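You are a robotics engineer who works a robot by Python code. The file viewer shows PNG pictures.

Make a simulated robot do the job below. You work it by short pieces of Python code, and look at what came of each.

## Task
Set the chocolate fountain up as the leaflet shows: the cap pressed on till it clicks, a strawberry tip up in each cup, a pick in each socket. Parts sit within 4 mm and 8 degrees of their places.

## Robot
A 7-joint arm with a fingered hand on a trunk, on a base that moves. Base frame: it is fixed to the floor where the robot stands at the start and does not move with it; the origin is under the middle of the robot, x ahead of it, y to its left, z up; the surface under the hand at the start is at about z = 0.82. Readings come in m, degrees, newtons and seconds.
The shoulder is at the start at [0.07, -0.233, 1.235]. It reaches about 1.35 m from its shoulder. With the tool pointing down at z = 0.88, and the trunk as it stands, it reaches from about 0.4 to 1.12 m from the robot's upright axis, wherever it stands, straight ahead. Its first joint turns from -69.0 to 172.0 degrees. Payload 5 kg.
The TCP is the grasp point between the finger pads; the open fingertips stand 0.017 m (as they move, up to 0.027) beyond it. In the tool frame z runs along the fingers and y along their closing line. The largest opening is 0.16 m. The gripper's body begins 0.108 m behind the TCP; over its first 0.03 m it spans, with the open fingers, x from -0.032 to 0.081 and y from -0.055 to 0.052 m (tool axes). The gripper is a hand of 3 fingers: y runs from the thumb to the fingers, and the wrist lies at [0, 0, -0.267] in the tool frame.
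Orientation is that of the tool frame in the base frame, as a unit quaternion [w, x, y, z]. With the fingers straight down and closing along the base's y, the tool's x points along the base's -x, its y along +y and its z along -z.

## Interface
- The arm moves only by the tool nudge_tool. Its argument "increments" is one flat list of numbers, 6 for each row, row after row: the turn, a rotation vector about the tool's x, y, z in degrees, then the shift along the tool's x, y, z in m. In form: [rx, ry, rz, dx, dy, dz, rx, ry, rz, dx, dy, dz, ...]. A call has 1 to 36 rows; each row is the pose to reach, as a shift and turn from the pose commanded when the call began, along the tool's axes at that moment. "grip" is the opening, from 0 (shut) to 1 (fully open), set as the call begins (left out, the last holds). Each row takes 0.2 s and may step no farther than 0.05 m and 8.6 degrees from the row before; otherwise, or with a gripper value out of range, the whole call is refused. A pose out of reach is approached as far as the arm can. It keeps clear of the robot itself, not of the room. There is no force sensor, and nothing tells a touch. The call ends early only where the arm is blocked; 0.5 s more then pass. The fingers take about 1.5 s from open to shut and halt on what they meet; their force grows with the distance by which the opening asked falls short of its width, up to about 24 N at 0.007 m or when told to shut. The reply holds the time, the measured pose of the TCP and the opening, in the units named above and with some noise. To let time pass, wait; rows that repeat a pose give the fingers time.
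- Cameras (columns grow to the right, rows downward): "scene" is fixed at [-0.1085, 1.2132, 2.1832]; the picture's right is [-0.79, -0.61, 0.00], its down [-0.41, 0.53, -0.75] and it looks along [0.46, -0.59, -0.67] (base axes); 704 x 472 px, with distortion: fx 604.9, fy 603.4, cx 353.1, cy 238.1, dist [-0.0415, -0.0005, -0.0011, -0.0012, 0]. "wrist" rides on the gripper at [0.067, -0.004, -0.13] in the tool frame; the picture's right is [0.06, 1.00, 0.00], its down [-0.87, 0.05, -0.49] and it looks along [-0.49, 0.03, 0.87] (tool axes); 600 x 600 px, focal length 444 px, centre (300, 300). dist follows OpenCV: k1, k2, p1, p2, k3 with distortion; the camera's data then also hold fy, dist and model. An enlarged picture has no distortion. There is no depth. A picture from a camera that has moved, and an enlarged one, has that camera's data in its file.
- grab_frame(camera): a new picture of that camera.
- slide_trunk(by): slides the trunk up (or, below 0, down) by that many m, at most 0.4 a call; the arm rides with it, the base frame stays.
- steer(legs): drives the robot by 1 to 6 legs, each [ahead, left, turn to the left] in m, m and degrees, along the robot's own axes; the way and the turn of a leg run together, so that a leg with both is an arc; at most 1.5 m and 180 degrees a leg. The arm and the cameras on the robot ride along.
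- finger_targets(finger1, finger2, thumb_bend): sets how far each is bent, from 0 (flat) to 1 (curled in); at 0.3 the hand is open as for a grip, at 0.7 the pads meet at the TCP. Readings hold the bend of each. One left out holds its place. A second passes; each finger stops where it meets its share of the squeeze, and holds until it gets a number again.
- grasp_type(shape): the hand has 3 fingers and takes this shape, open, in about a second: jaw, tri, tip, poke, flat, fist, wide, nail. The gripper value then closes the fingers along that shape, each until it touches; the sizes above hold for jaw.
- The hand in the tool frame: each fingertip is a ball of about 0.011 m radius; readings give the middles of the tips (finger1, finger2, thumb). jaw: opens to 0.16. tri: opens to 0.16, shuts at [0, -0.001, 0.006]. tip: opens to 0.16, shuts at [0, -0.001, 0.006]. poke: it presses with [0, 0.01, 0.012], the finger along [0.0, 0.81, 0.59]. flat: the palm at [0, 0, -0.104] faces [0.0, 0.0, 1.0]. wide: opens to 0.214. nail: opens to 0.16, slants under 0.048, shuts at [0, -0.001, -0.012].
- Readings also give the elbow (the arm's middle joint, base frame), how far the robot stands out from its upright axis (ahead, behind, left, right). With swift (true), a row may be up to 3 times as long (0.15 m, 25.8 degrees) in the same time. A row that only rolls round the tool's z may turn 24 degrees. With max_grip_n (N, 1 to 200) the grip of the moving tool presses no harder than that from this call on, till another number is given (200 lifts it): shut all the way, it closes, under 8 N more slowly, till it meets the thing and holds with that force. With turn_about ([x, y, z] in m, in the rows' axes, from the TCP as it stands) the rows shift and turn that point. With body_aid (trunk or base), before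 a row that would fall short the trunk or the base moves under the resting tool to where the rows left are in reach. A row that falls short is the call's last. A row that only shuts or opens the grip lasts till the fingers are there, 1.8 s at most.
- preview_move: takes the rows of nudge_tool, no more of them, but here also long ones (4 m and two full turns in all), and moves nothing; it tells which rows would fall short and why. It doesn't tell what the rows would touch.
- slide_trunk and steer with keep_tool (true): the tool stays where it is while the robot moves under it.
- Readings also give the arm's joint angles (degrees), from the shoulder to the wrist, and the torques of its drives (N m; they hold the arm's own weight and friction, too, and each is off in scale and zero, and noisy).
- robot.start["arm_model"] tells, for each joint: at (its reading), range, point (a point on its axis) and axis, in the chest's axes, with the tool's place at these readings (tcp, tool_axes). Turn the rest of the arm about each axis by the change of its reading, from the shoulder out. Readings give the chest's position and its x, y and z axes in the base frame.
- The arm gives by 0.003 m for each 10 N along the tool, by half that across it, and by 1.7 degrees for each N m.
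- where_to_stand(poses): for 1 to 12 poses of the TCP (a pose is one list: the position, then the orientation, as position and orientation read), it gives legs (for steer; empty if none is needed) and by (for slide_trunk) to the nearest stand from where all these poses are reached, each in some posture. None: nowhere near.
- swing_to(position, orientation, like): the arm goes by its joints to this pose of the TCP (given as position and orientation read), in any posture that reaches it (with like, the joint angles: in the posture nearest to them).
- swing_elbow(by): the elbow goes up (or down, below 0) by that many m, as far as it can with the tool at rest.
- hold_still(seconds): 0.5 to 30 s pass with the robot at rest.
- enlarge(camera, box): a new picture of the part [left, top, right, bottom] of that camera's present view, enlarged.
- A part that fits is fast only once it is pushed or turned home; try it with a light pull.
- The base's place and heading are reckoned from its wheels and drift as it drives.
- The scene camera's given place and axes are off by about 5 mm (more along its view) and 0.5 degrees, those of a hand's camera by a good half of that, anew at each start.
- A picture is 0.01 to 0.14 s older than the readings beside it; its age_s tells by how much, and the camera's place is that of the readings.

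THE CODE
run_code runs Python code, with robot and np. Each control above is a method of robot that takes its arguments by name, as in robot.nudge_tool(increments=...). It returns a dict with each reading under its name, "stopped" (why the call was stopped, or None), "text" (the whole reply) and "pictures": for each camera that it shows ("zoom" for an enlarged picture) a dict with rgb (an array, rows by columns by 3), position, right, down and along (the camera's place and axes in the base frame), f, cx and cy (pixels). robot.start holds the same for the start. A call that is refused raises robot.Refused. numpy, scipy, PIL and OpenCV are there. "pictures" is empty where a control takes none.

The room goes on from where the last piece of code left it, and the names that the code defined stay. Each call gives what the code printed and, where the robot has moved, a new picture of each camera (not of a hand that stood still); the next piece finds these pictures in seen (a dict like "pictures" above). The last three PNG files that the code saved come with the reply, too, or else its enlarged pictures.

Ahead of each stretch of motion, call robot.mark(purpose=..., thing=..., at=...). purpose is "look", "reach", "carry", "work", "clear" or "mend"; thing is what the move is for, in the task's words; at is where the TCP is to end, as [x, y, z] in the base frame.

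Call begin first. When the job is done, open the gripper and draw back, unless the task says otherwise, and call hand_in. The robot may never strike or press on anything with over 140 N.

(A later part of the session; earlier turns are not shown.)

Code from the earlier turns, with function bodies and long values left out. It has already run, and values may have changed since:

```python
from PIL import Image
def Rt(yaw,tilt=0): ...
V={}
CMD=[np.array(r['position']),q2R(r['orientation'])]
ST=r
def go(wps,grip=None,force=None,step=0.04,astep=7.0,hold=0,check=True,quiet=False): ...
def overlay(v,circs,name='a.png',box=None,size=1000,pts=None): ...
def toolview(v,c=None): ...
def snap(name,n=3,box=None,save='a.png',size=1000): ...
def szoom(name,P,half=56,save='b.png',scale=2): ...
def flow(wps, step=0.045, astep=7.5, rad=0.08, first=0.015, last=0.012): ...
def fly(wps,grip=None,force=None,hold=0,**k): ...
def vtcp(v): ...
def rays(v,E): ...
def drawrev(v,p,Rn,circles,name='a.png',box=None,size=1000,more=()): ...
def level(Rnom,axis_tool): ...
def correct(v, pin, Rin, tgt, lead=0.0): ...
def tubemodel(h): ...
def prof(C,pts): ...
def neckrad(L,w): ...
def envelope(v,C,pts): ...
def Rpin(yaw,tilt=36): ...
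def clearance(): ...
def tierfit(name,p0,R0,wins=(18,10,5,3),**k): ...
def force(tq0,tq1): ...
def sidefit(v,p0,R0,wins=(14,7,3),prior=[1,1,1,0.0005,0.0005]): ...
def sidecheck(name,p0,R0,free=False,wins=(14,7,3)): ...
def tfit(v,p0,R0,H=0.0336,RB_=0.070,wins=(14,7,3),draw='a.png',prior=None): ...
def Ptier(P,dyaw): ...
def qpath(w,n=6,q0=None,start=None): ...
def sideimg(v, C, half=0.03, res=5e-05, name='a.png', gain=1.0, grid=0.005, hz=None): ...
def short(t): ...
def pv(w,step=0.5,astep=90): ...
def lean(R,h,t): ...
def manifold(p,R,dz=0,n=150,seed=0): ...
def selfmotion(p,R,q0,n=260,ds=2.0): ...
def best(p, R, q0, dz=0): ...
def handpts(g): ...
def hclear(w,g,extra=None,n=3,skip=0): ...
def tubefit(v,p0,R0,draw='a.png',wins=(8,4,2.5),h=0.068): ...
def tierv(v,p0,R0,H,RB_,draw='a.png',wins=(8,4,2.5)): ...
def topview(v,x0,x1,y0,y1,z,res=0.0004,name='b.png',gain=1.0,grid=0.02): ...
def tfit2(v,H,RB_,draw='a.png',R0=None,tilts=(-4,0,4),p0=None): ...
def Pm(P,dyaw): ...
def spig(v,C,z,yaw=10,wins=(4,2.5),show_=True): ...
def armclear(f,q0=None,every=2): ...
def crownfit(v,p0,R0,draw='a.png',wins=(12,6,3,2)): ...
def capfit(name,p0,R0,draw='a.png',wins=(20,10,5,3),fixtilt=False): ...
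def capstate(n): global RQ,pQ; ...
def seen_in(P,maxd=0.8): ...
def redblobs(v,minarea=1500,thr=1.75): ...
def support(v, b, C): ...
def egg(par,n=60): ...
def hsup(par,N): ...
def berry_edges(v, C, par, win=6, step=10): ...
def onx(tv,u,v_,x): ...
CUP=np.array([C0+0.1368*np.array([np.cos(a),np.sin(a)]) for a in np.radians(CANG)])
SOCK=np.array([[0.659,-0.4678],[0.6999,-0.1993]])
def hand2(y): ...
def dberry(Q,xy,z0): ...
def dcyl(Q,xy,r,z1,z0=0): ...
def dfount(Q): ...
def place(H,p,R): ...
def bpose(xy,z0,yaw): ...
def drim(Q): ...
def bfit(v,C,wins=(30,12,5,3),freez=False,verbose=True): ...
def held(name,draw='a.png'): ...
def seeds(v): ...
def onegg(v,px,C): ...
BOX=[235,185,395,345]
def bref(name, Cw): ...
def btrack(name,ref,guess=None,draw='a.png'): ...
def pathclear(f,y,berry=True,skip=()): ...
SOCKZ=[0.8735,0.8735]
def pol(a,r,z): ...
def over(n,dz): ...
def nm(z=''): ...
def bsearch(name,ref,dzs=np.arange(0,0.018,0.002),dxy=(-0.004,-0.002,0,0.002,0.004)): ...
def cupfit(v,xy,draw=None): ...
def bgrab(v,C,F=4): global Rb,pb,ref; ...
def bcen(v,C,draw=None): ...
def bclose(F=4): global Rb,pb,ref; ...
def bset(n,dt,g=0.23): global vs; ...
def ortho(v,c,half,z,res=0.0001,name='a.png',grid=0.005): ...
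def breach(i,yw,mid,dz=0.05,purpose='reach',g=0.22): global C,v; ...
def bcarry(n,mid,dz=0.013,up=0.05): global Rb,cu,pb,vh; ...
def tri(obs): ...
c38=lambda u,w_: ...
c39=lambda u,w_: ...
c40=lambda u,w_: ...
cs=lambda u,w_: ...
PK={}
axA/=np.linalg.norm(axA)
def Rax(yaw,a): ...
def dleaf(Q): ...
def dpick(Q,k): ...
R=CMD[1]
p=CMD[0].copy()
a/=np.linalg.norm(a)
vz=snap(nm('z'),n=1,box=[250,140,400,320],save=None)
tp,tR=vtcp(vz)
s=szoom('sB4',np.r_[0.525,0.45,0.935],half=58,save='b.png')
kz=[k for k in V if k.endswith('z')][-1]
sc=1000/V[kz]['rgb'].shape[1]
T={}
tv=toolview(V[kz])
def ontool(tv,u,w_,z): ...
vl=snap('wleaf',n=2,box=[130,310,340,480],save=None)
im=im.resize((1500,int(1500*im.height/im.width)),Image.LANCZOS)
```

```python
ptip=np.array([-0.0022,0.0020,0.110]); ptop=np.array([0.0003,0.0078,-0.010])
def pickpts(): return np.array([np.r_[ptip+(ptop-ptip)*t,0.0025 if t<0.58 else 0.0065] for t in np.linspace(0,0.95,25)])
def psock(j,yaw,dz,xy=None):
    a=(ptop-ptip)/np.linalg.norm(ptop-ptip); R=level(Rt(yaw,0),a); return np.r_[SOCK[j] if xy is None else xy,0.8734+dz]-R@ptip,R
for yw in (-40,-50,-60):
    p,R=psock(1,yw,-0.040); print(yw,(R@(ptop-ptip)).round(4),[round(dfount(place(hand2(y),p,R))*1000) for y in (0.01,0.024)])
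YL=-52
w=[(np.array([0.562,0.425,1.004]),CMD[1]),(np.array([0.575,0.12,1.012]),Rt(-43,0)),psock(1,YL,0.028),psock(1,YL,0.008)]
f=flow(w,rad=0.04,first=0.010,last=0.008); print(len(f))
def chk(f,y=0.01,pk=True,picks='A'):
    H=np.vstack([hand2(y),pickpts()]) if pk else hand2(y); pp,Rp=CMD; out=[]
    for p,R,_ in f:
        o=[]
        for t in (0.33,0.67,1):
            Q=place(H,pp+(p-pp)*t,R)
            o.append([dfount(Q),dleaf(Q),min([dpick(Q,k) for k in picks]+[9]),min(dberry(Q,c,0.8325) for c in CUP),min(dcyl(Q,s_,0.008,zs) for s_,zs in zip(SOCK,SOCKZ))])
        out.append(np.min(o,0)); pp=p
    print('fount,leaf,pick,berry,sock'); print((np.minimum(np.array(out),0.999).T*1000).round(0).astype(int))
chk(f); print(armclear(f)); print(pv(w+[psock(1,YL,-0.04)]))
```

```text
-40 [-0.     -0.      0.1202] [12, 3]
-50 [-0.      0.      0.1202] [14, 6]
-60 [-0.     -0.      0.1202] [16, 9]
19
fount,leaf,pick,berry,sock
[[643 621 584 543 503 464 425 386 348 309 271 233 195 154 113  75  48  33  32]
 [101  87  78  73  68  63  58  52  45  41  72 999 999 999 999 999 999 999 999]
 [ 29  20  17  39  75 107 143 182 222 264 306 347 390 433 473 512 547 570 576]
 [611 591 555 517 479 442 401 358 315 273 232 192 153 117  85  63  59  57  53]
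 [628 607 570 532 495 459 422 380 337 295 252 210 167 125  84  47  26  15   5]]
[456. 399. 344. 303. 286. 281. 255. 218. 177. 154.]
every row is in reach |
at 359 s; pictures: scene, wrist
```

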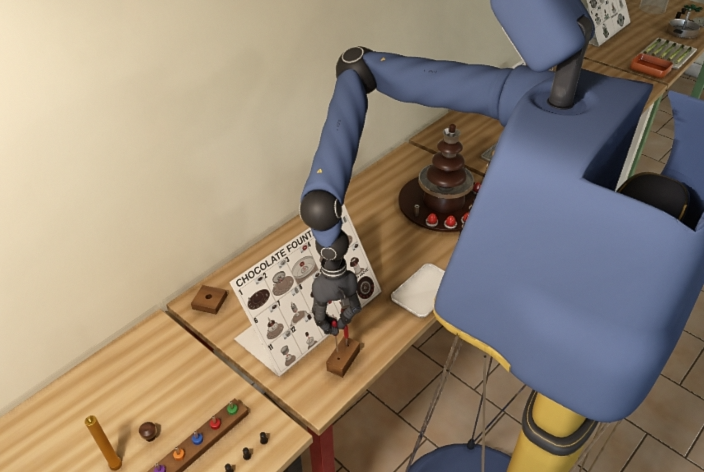

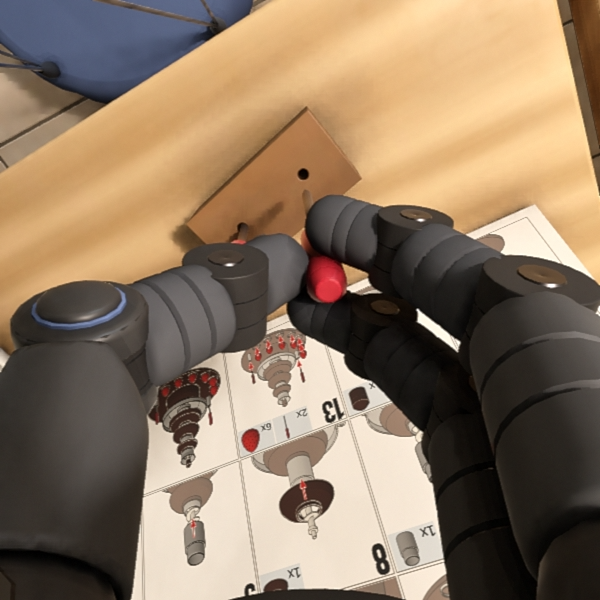

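```python
YL=-68
p,R=psock(1,YL,-0.040); print([round(dfount(place(hand2(y),p,R))*1000) for y in (0.01,0.024)])
w=[(np.array([0.562,0.425,1.004]),CMD[1]),(np.array([0.572,0.12,1.012]),Rt(-48,0)),psock(1,YL,0.028),psock(1,YL,0.008)]
f=flow(w,rad=0.04,first=0.010,last=0.008); chk(f)
fly(w,rad=0.04,first=0.010,last=0.008)
def plook(j,tag):
    global vz,tp,tR,s,kz
    kz=nm('z'); vz=snap(kz,n=1,box=[250,130,400,320],save=None); tp,tR=vtcp(vz)
    overlay(vz,[(np.r_[SOCK[j],0.8734],0.0078)],'a.png',size=1000,pts=np.array([tp+tR@ptip,tp+tR@ptop]))
    s=szoom(tag,np.r_[SOCK[j],0.91],half=58,save=None)
    overlay(s,[],'b.png',size=1408,pts=np.array([tp+tR@ptip,tp+tR@ptop,np.r_[SOCK[j],0.8734]]))
plook(1,'sL1')
```

```text
[17, 12]
fount,leaf,pick,berry,sock
[[643 621 584 545 505 466 428 390 353 315 273 233 193 154 113  75  48  33  33]
 [101  87  78  74  69  64  59  55  48  43  71 999 999 999 999 999 999 999 999]
 [ 29  20  17  38  75 108 144 182 223 265 308 350 390 427 464 502 537 561 566]
 [611 591 556 518 481 444 401 358 315 273 233 192 153 116  84  63  59  57  53]
 [628 607 571 534 497 461 423 381 338 296 253 210 168 126  84  47  26  15   5]]
t 363.9 stopped None tcp [ 0.6933 -0.2018  0.9895] err mm [ 0.1  0.3 -1.7] (read [ 1.6  0.1 -1. ] ) rot [-0.18 -0.1   0.07] w 0.0 bend [0.71, 0.72, 0.7] 
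   q [93.3, 70.7, -119.9, 113.0, -61.7, -9.4, 107.2] tq [23.66, -1.11, 20.6, 3.09, 0.53, -0.29, 0.23] tips [[0.0147, 0.0081, 0.0041], [-0.0153, 0.006, 0.0054], [-0.0001, -0.0078, 0.004]]
at 364 s; pictures: scene, wrist, a.png, b.png
```

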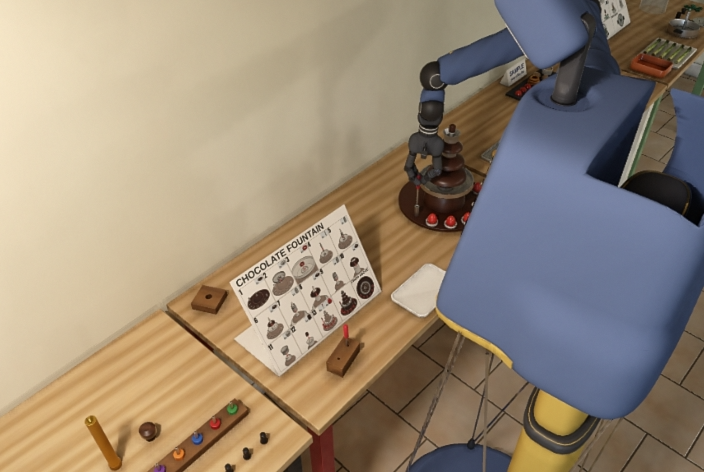

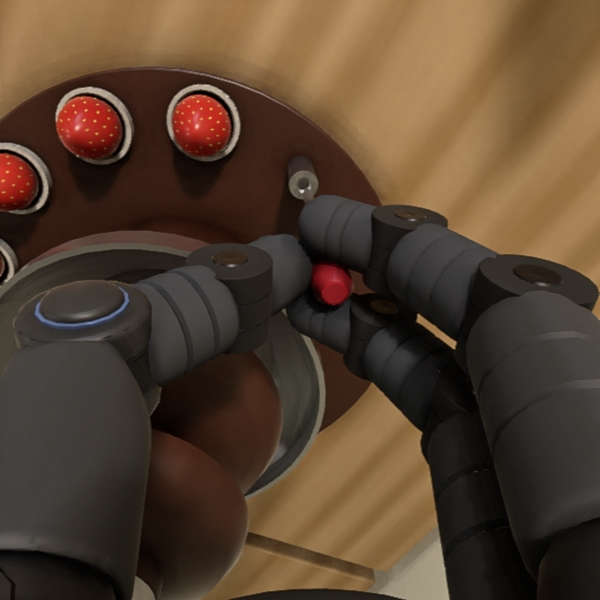

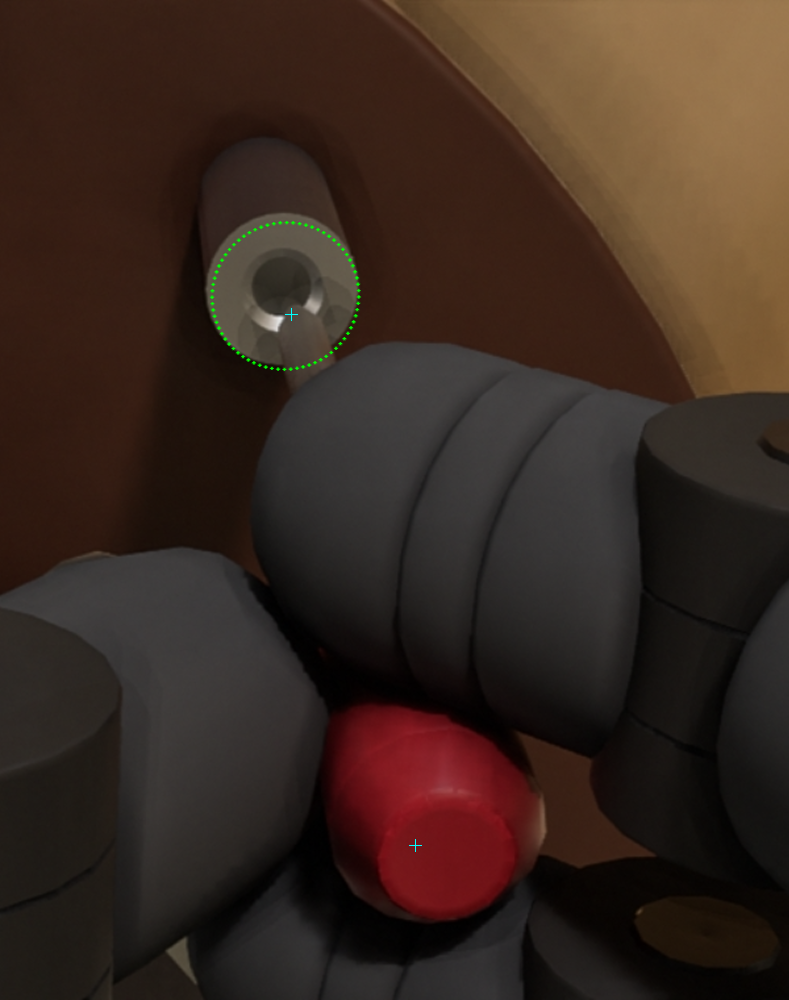

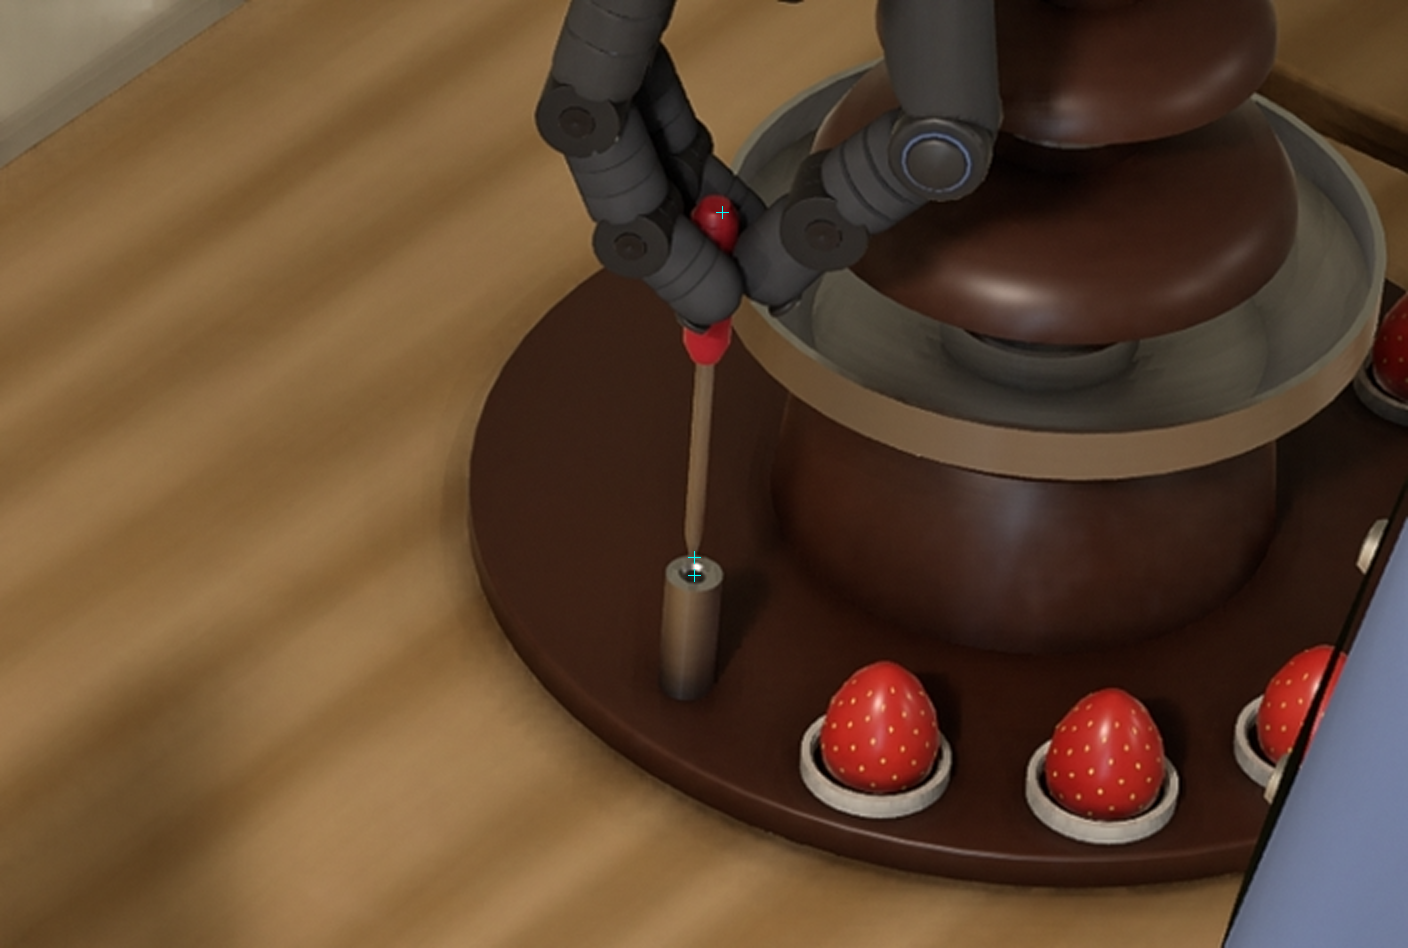

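```python
print(vz['rgb'].shape); sc=1000/vz['rgb'].shape[0]
im=Image.fromarray(vz['rgb']).crop((int(190/sc),int(190/sc),int(390/sc),int(400/sc))); g=np.clip(np.array(im.resize((1000,1050),Image.LANCZOS))*1.8,0,255).astype(np.uint8); Image.fromarray(g).save('a.png')
im=Image.fromarray(s['rgb']).crop((322,255,372,305)).resize((1000,1000),Image.BICUBIC); Image.fromarray(np.clip(np.array(im)*1.5,0,255).astype(np.uint8)).save('b.png')
for n,(a_,b_) in dict(tip=((294,305),(693,558)),top=((446,862),(717,208)),hole=((283,289),(694,573))).items():
    T[n],e=tri([(kz,a_[0]/sc,a_[1]/sc),('sL1',b_[0]/2,b_[1]/2)]); print(n,T[n].round(4),e,(tR.T@(T[n]-tp)).round(4))
print('hole-tip (tool)',(tR.T@(T['hole']-T['tip'])*1000).round(1),'axis',(T['top']-T['tip'])/np.linalg.norm(T['tip']-T['top']))
```

```text
(760, 600, 3)
tip [ 0.7    -0.1983  0.8803] [np.float64(0.0), np.float64(0.0)] [-0.0011  0.0022  0.1095]
top [ 0.7018 -0.1989  1.0007] [np.float64(0.1), np.float64(0.1)] [-0.0003  0.0095 -0.0108]
hole [ 0.6991 -0.1982  0.8752] [np.float64(0.1), np.float64(0.1)] [-0.0008  0.0012  0.1145]
hole-tip (tool) [ 0.3 -1.   5. ] axis [ 0.015  -0.0055  0.9999]
at 364 s; pictures: a.png, b.png
```

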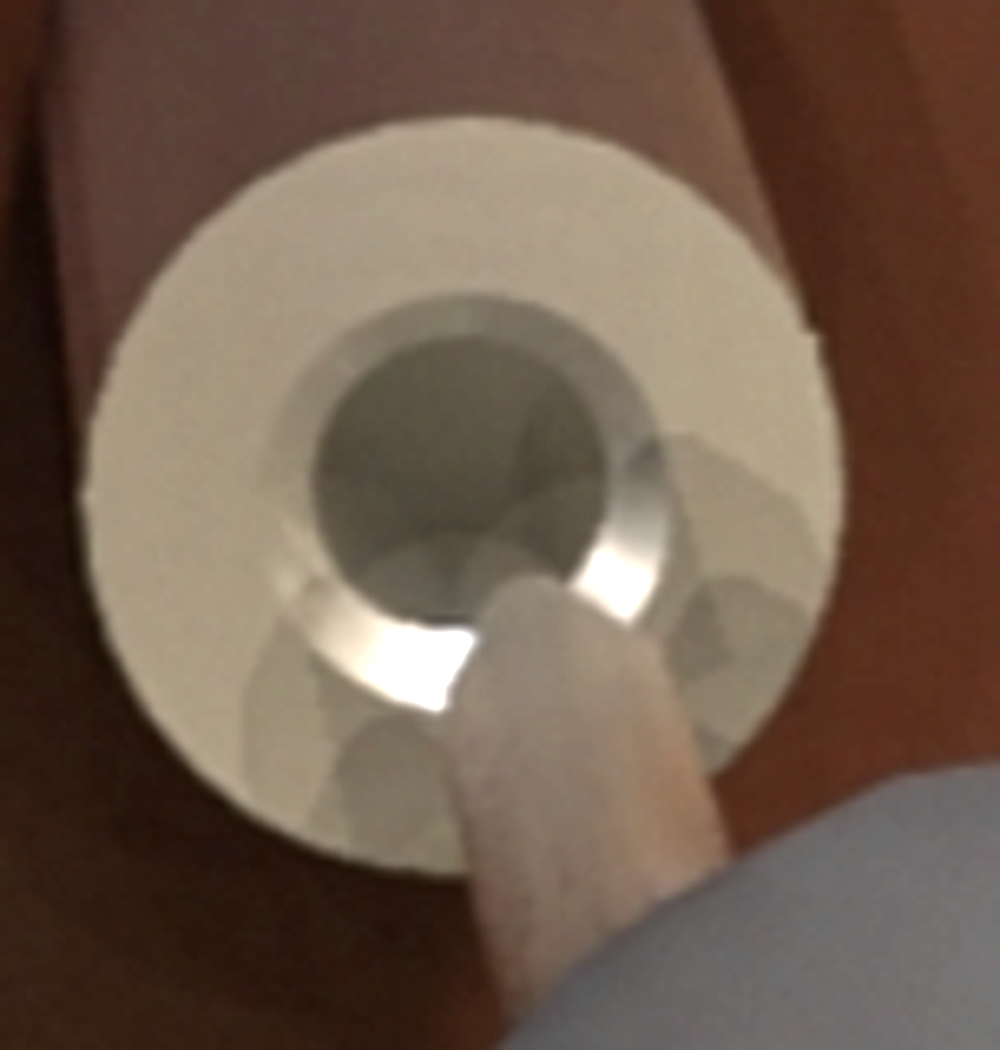

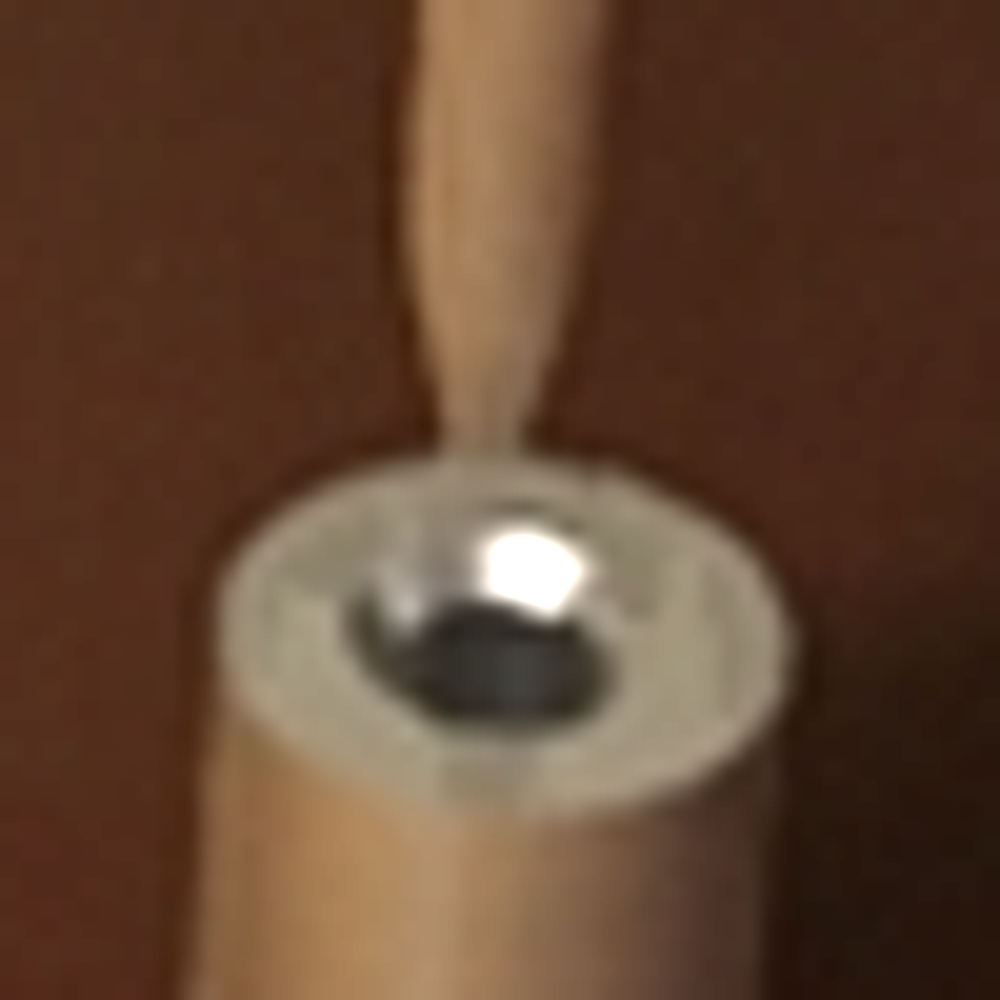

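```python
for n,(a_,b_) in dict(tip=((298,312),(346.1,279)),hole=((282.6,289.4),(347.25,286.75))).items():
    T[n],e=tri([(kz,a_[0]/sc,a_[1]/sc),('sL1',b_[0],b_[1])]); print(n,T[n].round(4),e,(tR.T@(T[n]-tp)).round(4))
print('hole-tip',((T['hole']-T['tip'])*1000).round(1))
ptip=tR.T@(T['tip']-tp); ptop=tR.T@(T['top']-tp); a=(ptop-ptip)/np.linalg.norm(ptop-ptip); print(ptip,ptop,a)
R2=level(tR,a)@tR.T@CMD[1]
tipc=CMD[0]+CMD[1]@ptip; holec=tipc+(T['hole']-T['tip'])
def tipat(dz): return (holec+[0,0,dz]-R2@ptip,R2)
tq0=ST['joint torques']
go([tipat(0.004),tipat(0.001),tipat(-0.003),tipat(-0.008),tipat(-0.012)])
print('force',force(tq0,ST['joint torques']).round(1))
plook(1,'sL2')
```

```text
tip [ 0.7007 -0.1989  0.8795] [np.float64(0.1), np.float64(0.1)] [-0.002   0.0026  0.1103]
hole [ 0.6991 -0.1984  0.875 ] [np.float64(0.1), np.float64(0.1)] [-0.0009  0.0011  0.1147]
hole-tip [-1.6  0.6 -4.5]
[-0.002   0.0026  0.1103] [-0.0003  0.0095 -0.0108] [ 0.0143  0.0567 -0.9983]
t 365.4 stopped None tcp [ 0.6912 -0.2014  0.9749] err mm [0.6 0.2 0.2] (read [ 0.8 -0.  -0.2] ) rot [0.15 0.1  0.08] w 0.0 bend [0.71, 0.72, 0.7] 
   q [93.1, 70.4, -121.9, 112.6, -59.2, -9.9, 106.7] tq [23.82, -0.59, 20.37, 3.31, 0.64, -0.27, 0.22] tips [[0.0147, 0.0081, 0.0041], [-0.0153, 0.006, 0.0054], [-0.0001, -0.0078, 0.004]]
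force [ 0.7  0.3 -0.9]
at 365 s; pictures: scene, wrist, a.png, b.png
```

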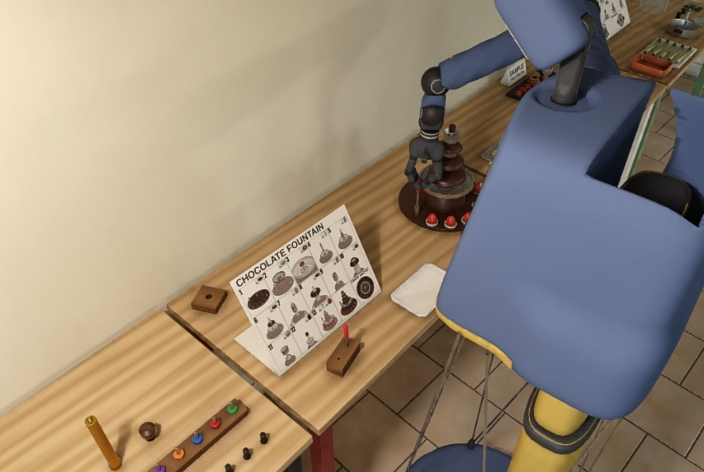

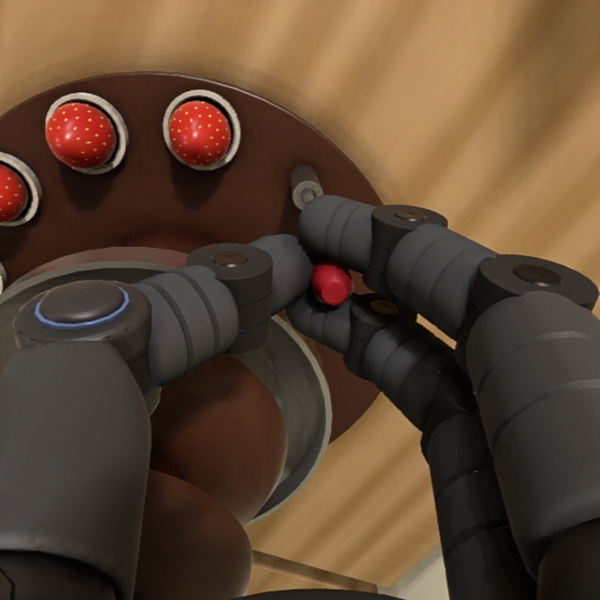

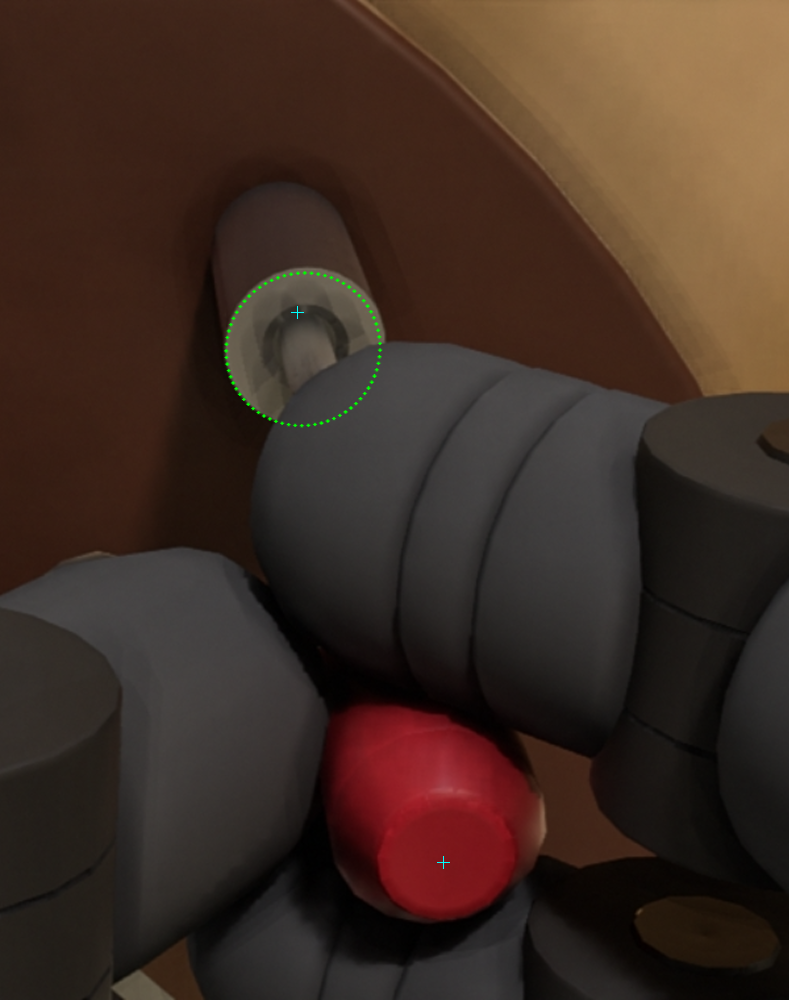

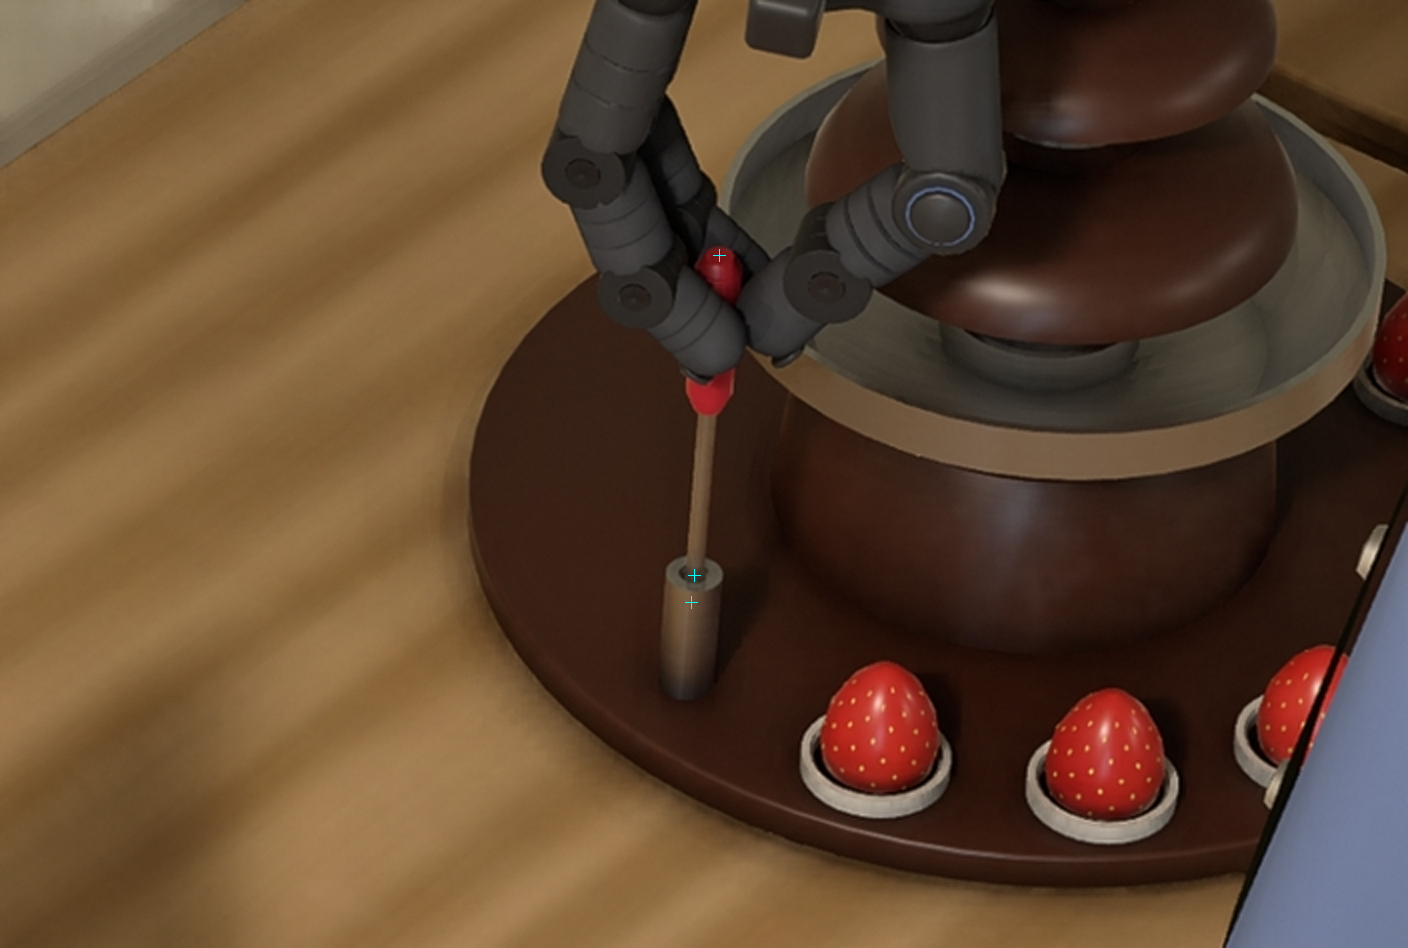

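```python
tq0=ST['joint torques']
go([tipat(-0.020),tipat(-0.028),tipat(-0.034),tipat(-0.0375),tipat(-0.039)])
print('force',force(tq0,ST['joint torques']).round(1))
plook(1,'sL3')
```

```text
t 366.9 stopped None tcp [ 0.691  -0.2027  0.9481] err mm [ 0.4 -1.2  0.5] (read [ 0.5  0.5 -0.3] ) rot [ 0.06  0.01 -0.05] w 0.0 bend [0.71, 0.72, 0.7] 
   q [90.3, 69.4, -122.1, 111.0, -56.5, -10.9, 105.7] tq [24.55, 1.44, 20.0, 3.79, 0.66, -0.29, 0.15] tips [[0.0147, 0.0081, 0.0041], [-0.0153, 0.006, 0.0054], [-0.0001, -0.0078, 0.004]]
force [ 2.5  1.6 -4. ]
at 367 s; pictures: scene, wrist, a.png, b.png
```

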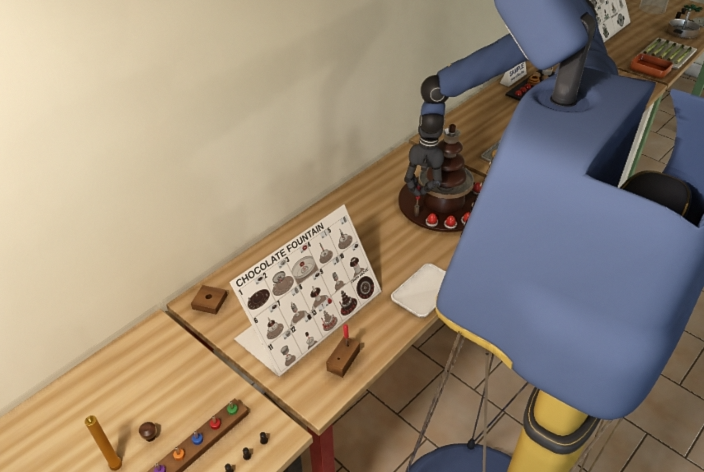

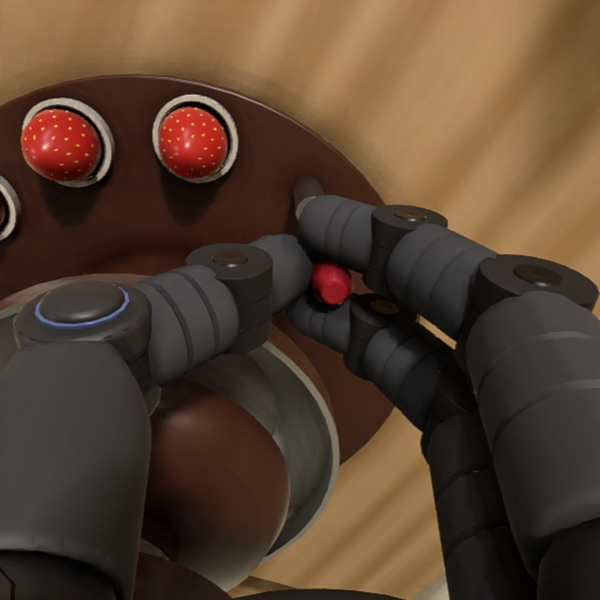

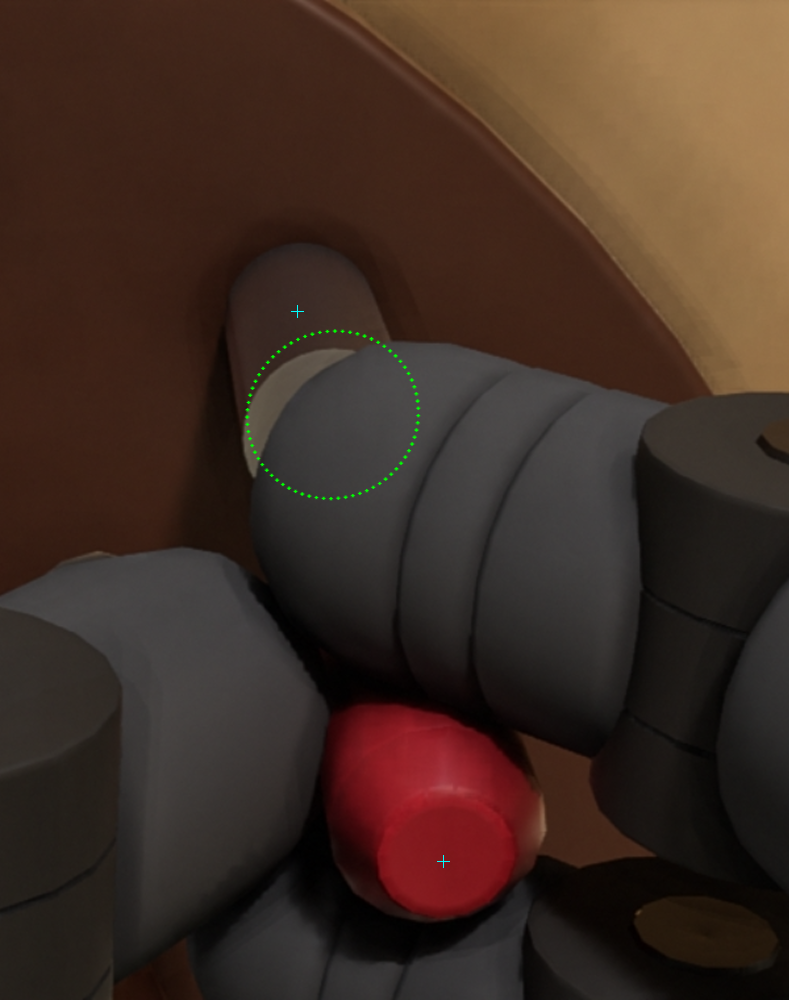

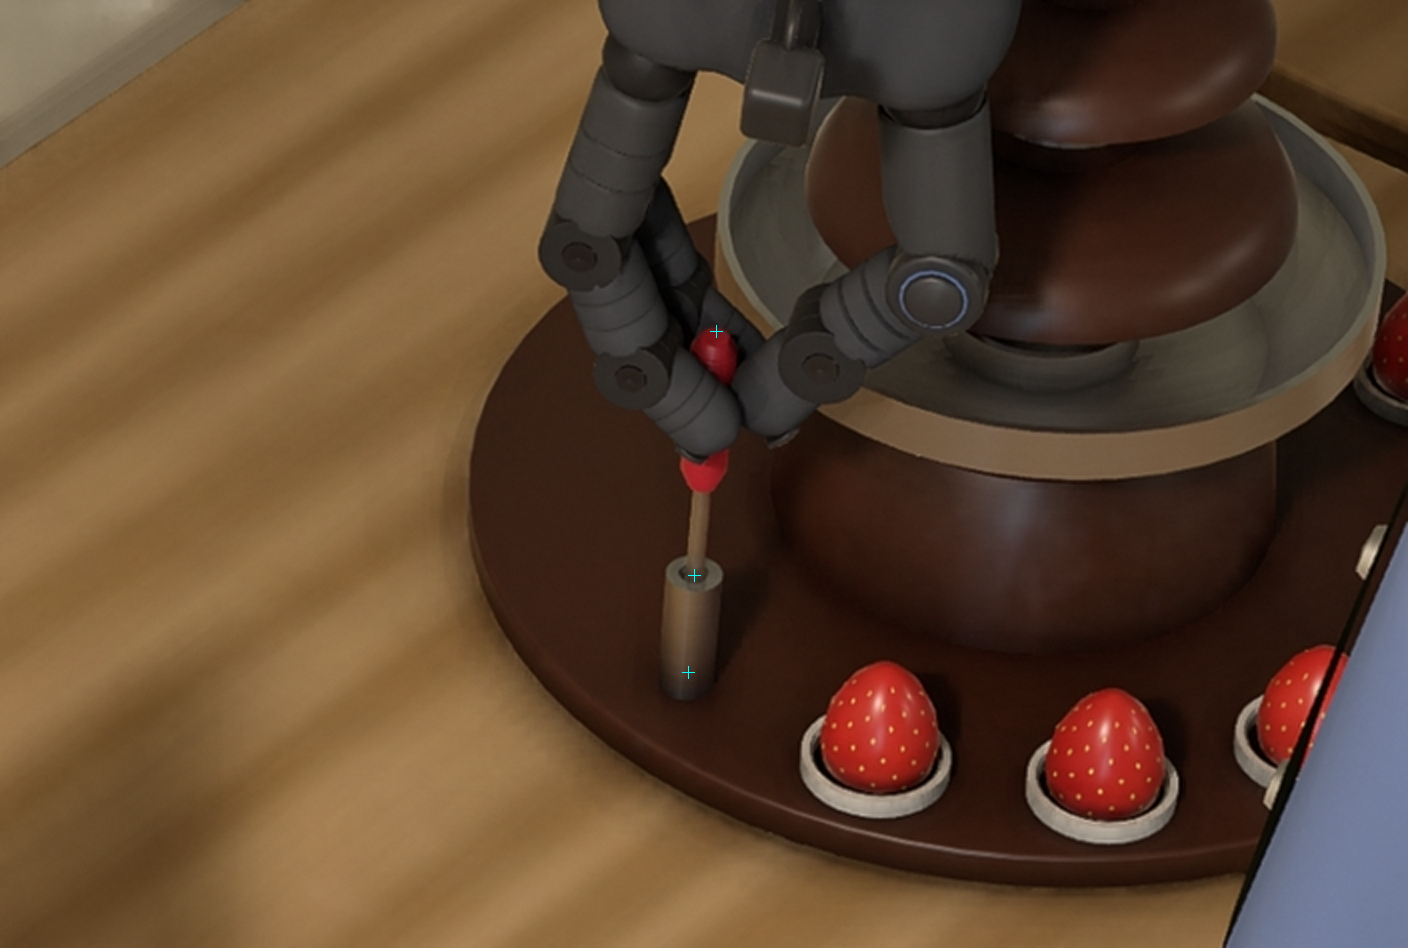

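```python
R=CMD[1]; p=CMD[0].copy()
robot.mark(purpose='clear',thing='pick',at=list(map(float,p+[0,0,0.05])))
go([(p-[0,0,0.0005],R),(p-[0,0,0.001],R),(p-[0,0,0.001]+R[:,1]*0.002,R),(p-[0,0,0.001]+R[:,1]*0.004,R)],grip=0.17)
plook(1,'sL4')
```

```text
t 368.6 stopped None tcp [ 0.6945 -0.2     0.9472] err mm [0.2 0.1 0.4] (read [ 0.6 -1.1 -0.9] ) rot [0.26 0.15 0.08] w 0.0278 bend [0.63, 0.63, 0.64] 
   q [90.2, 69.0, -121.9, 110.6, -56.5, -10.7, 105.8] tq [24.44, 1.29, 19.91, 3.36, 0.6, -0.26, 0.15] tips [[0.0142, 0.0234, 0.0065], [-0.0151, 0.0236, 0.0062], [-0.0007, -0.0259, 0.0044]]
at 369 s; pictures: scene, wrist, a.png, b.png
```

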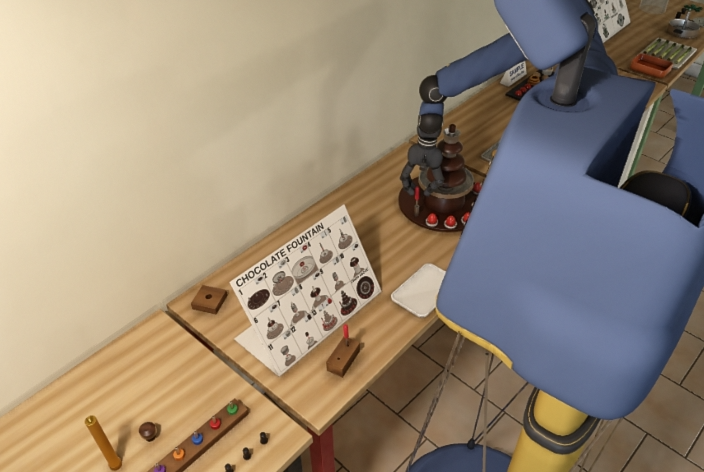

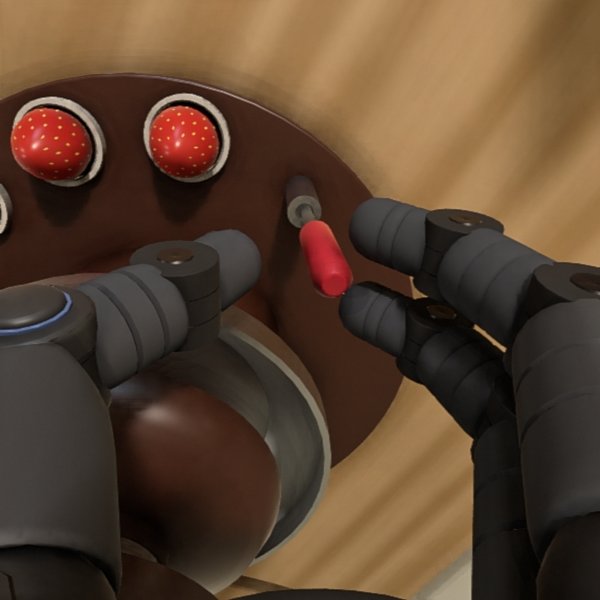

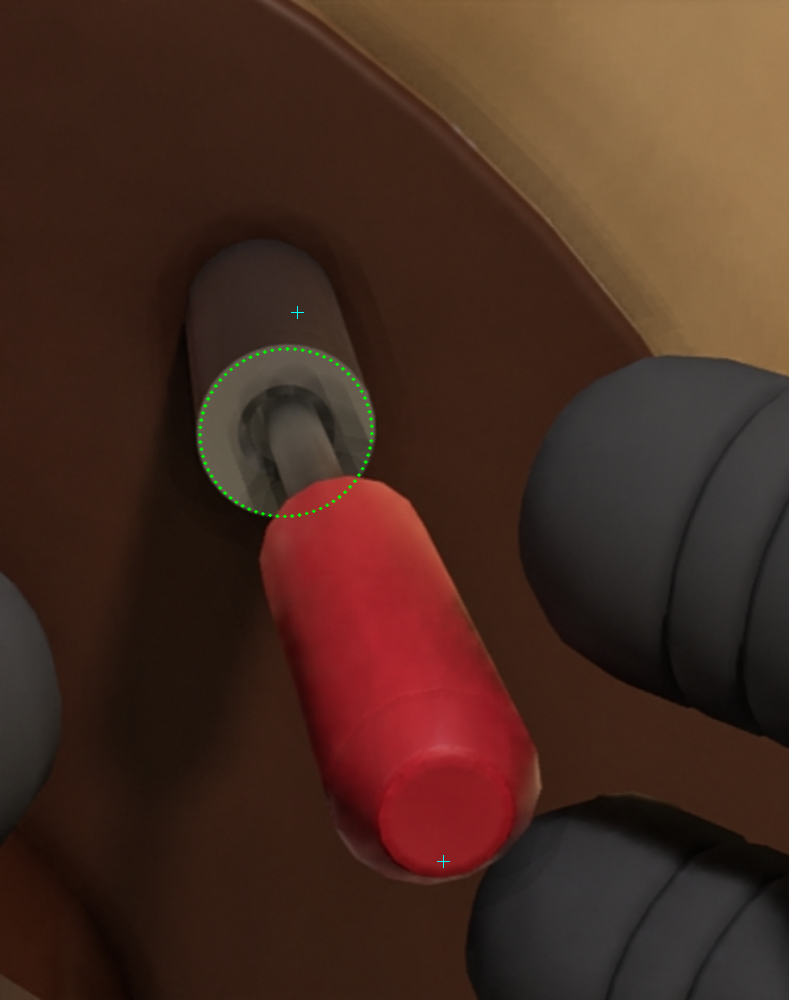

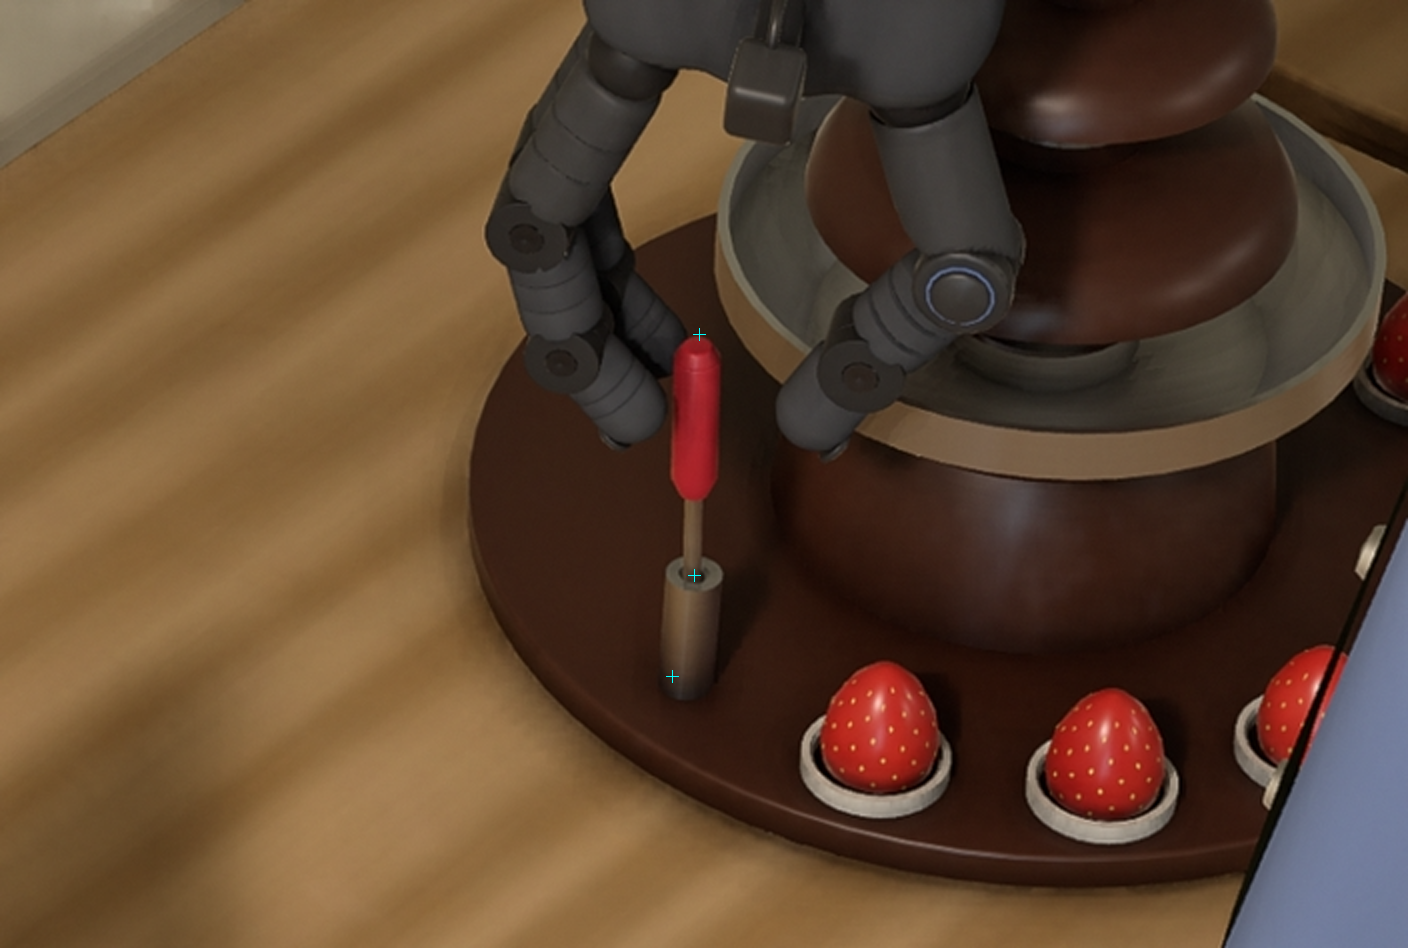

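```python
for n,(a_,b_) in dict(top=((446,820),(697,347))).items():
    P,e=tri([(kz,a_[0]/sc,a_[1]/sc),('sL4',b_[0]/2,b_[1]/2)]); print(n,P.round(4),e)
PK['holeL']=np.r_[SOCK[1],0.8734]; PK['topL']=P
RA=Rt(-33,0); gA=np.r_[PK['holeA'][:2],0.9468-0.011]-RA[:,1]*0.0065; hA=gA+[0,0,0.036]
print(RA.T@(PK['topA']-gA))
w=[(CMD[0]+[0,0,0.065],CMD[1]),(np.array([0.565,0.09,1.015]),Rt(-48,0)),(hA+[0,0,0.035],RA),(hA,RA)]
f=flow(w,rad=0.04,first=0.010,last=0.008); print(len(f)); chk(f,y=0.027,pk=False,picks='AL'); print(armclear(f)); print(pv(w+[(gA,RA)]))
ptip=np.array([0,0.005,0.110]); ptop=np.array([0,0.009,-0.011])
for yw in (50,60,70,80,90,100):
    p,R=psock(0,yw,-0.040); print(yw,[round(dfount(place(hand2(y),p,R))*1000) for y in (0.01,0.025)])
```

```text
top [ 0.703  -0.1962  0.9546] [np.float64(0.1), np.float64(0.1)]
[-0.      0.0112 -0.011 ]
19
fount,leaf,pick,berry,sock
[[ 17  32  54  87 118 153 190 229 268 308 347 386 424 462 502 541 576 596 596]
 [999 999 999 999 999 999 999 999  76  63  75  84  92 101 109 117 124 116 111]
 [  6  10  28  50  80 118 159 202 245 258 216 174 134  98  67  45  38  23  15]
 [ 73  90 114 130 141 162 189 220 254 290 327 365 403 441 478 515 548 565 562]
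 [ 64  82 108 126 141 167 198 234 273 311 348 385 423 461 498 534 567 585 583]]
[134. 188. 233. 268. 281. 303. 325. 383. 434. 445.]
every row is in reach | 
50 [13, 8]
60 [13, 9]
70 [13, 10]
80 [13, 13]
90 [13, 16]
100 [14, 19]
at 369 s; pictures: scene, wrist
```

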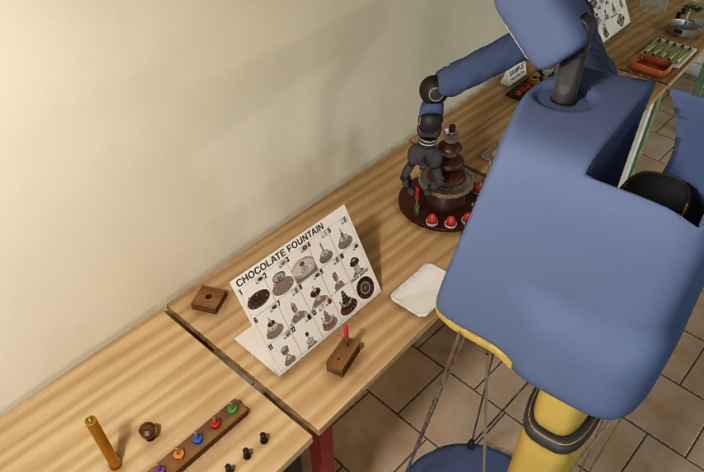

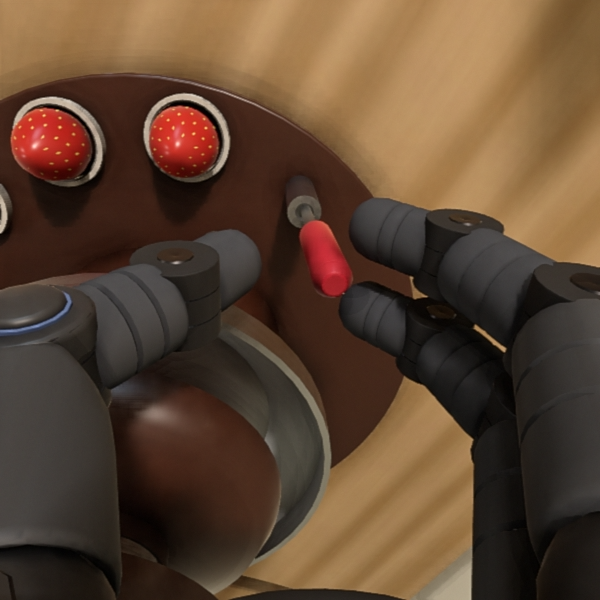

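```python
SOCKZ=list(SOCKZ)
robot.mark(purpose='reach',thing='pick',at=list(map(float,gA)))
fly(w,grip=0.2,rad=0.04,first=0.010,last=0.008)
v=snap(nm('z'),n=1,box=BOX,save=None); tp,tR=vtcp(v)
overlay(v,[(PK['topA'],0.0037),(PK['topA']-axA*0.005,0.0065),(PK['holeA'],0.0037)],'a.png',size=1000)
s=szoom('sA',np.r_[0.53,0.42,0.925],half=58,save='b.png')
print(tR.T@(PK['topA']-tp))
```

```text
t 373.4 stopped None tcp [0.5301 0.4019 0.9715] err mm [ 2.2  0.2 -0.3] (read [ 2.2 -0.8 -0.4] ) rot [-0.06  0.12 -0.06] w 0.0313 bend [0.62, 0.62, 0.63] 
   q [87.1, 2.7, -117.2, 121.8, -67.9, -16.6, 149.4] tq [36.65, 0.84, 19.4, 4.99, 0.5, -0.31, 0.21] tips [[0.0151, 0.0268, 0.0064], [-0.0149, 0.0266, 0.0057], [-0.0007, -0.0284, 0.0056]]
[0.0017 0.0098 0.0247]
at 373 s; pictures: scene, wrist, a.png, b.png
```

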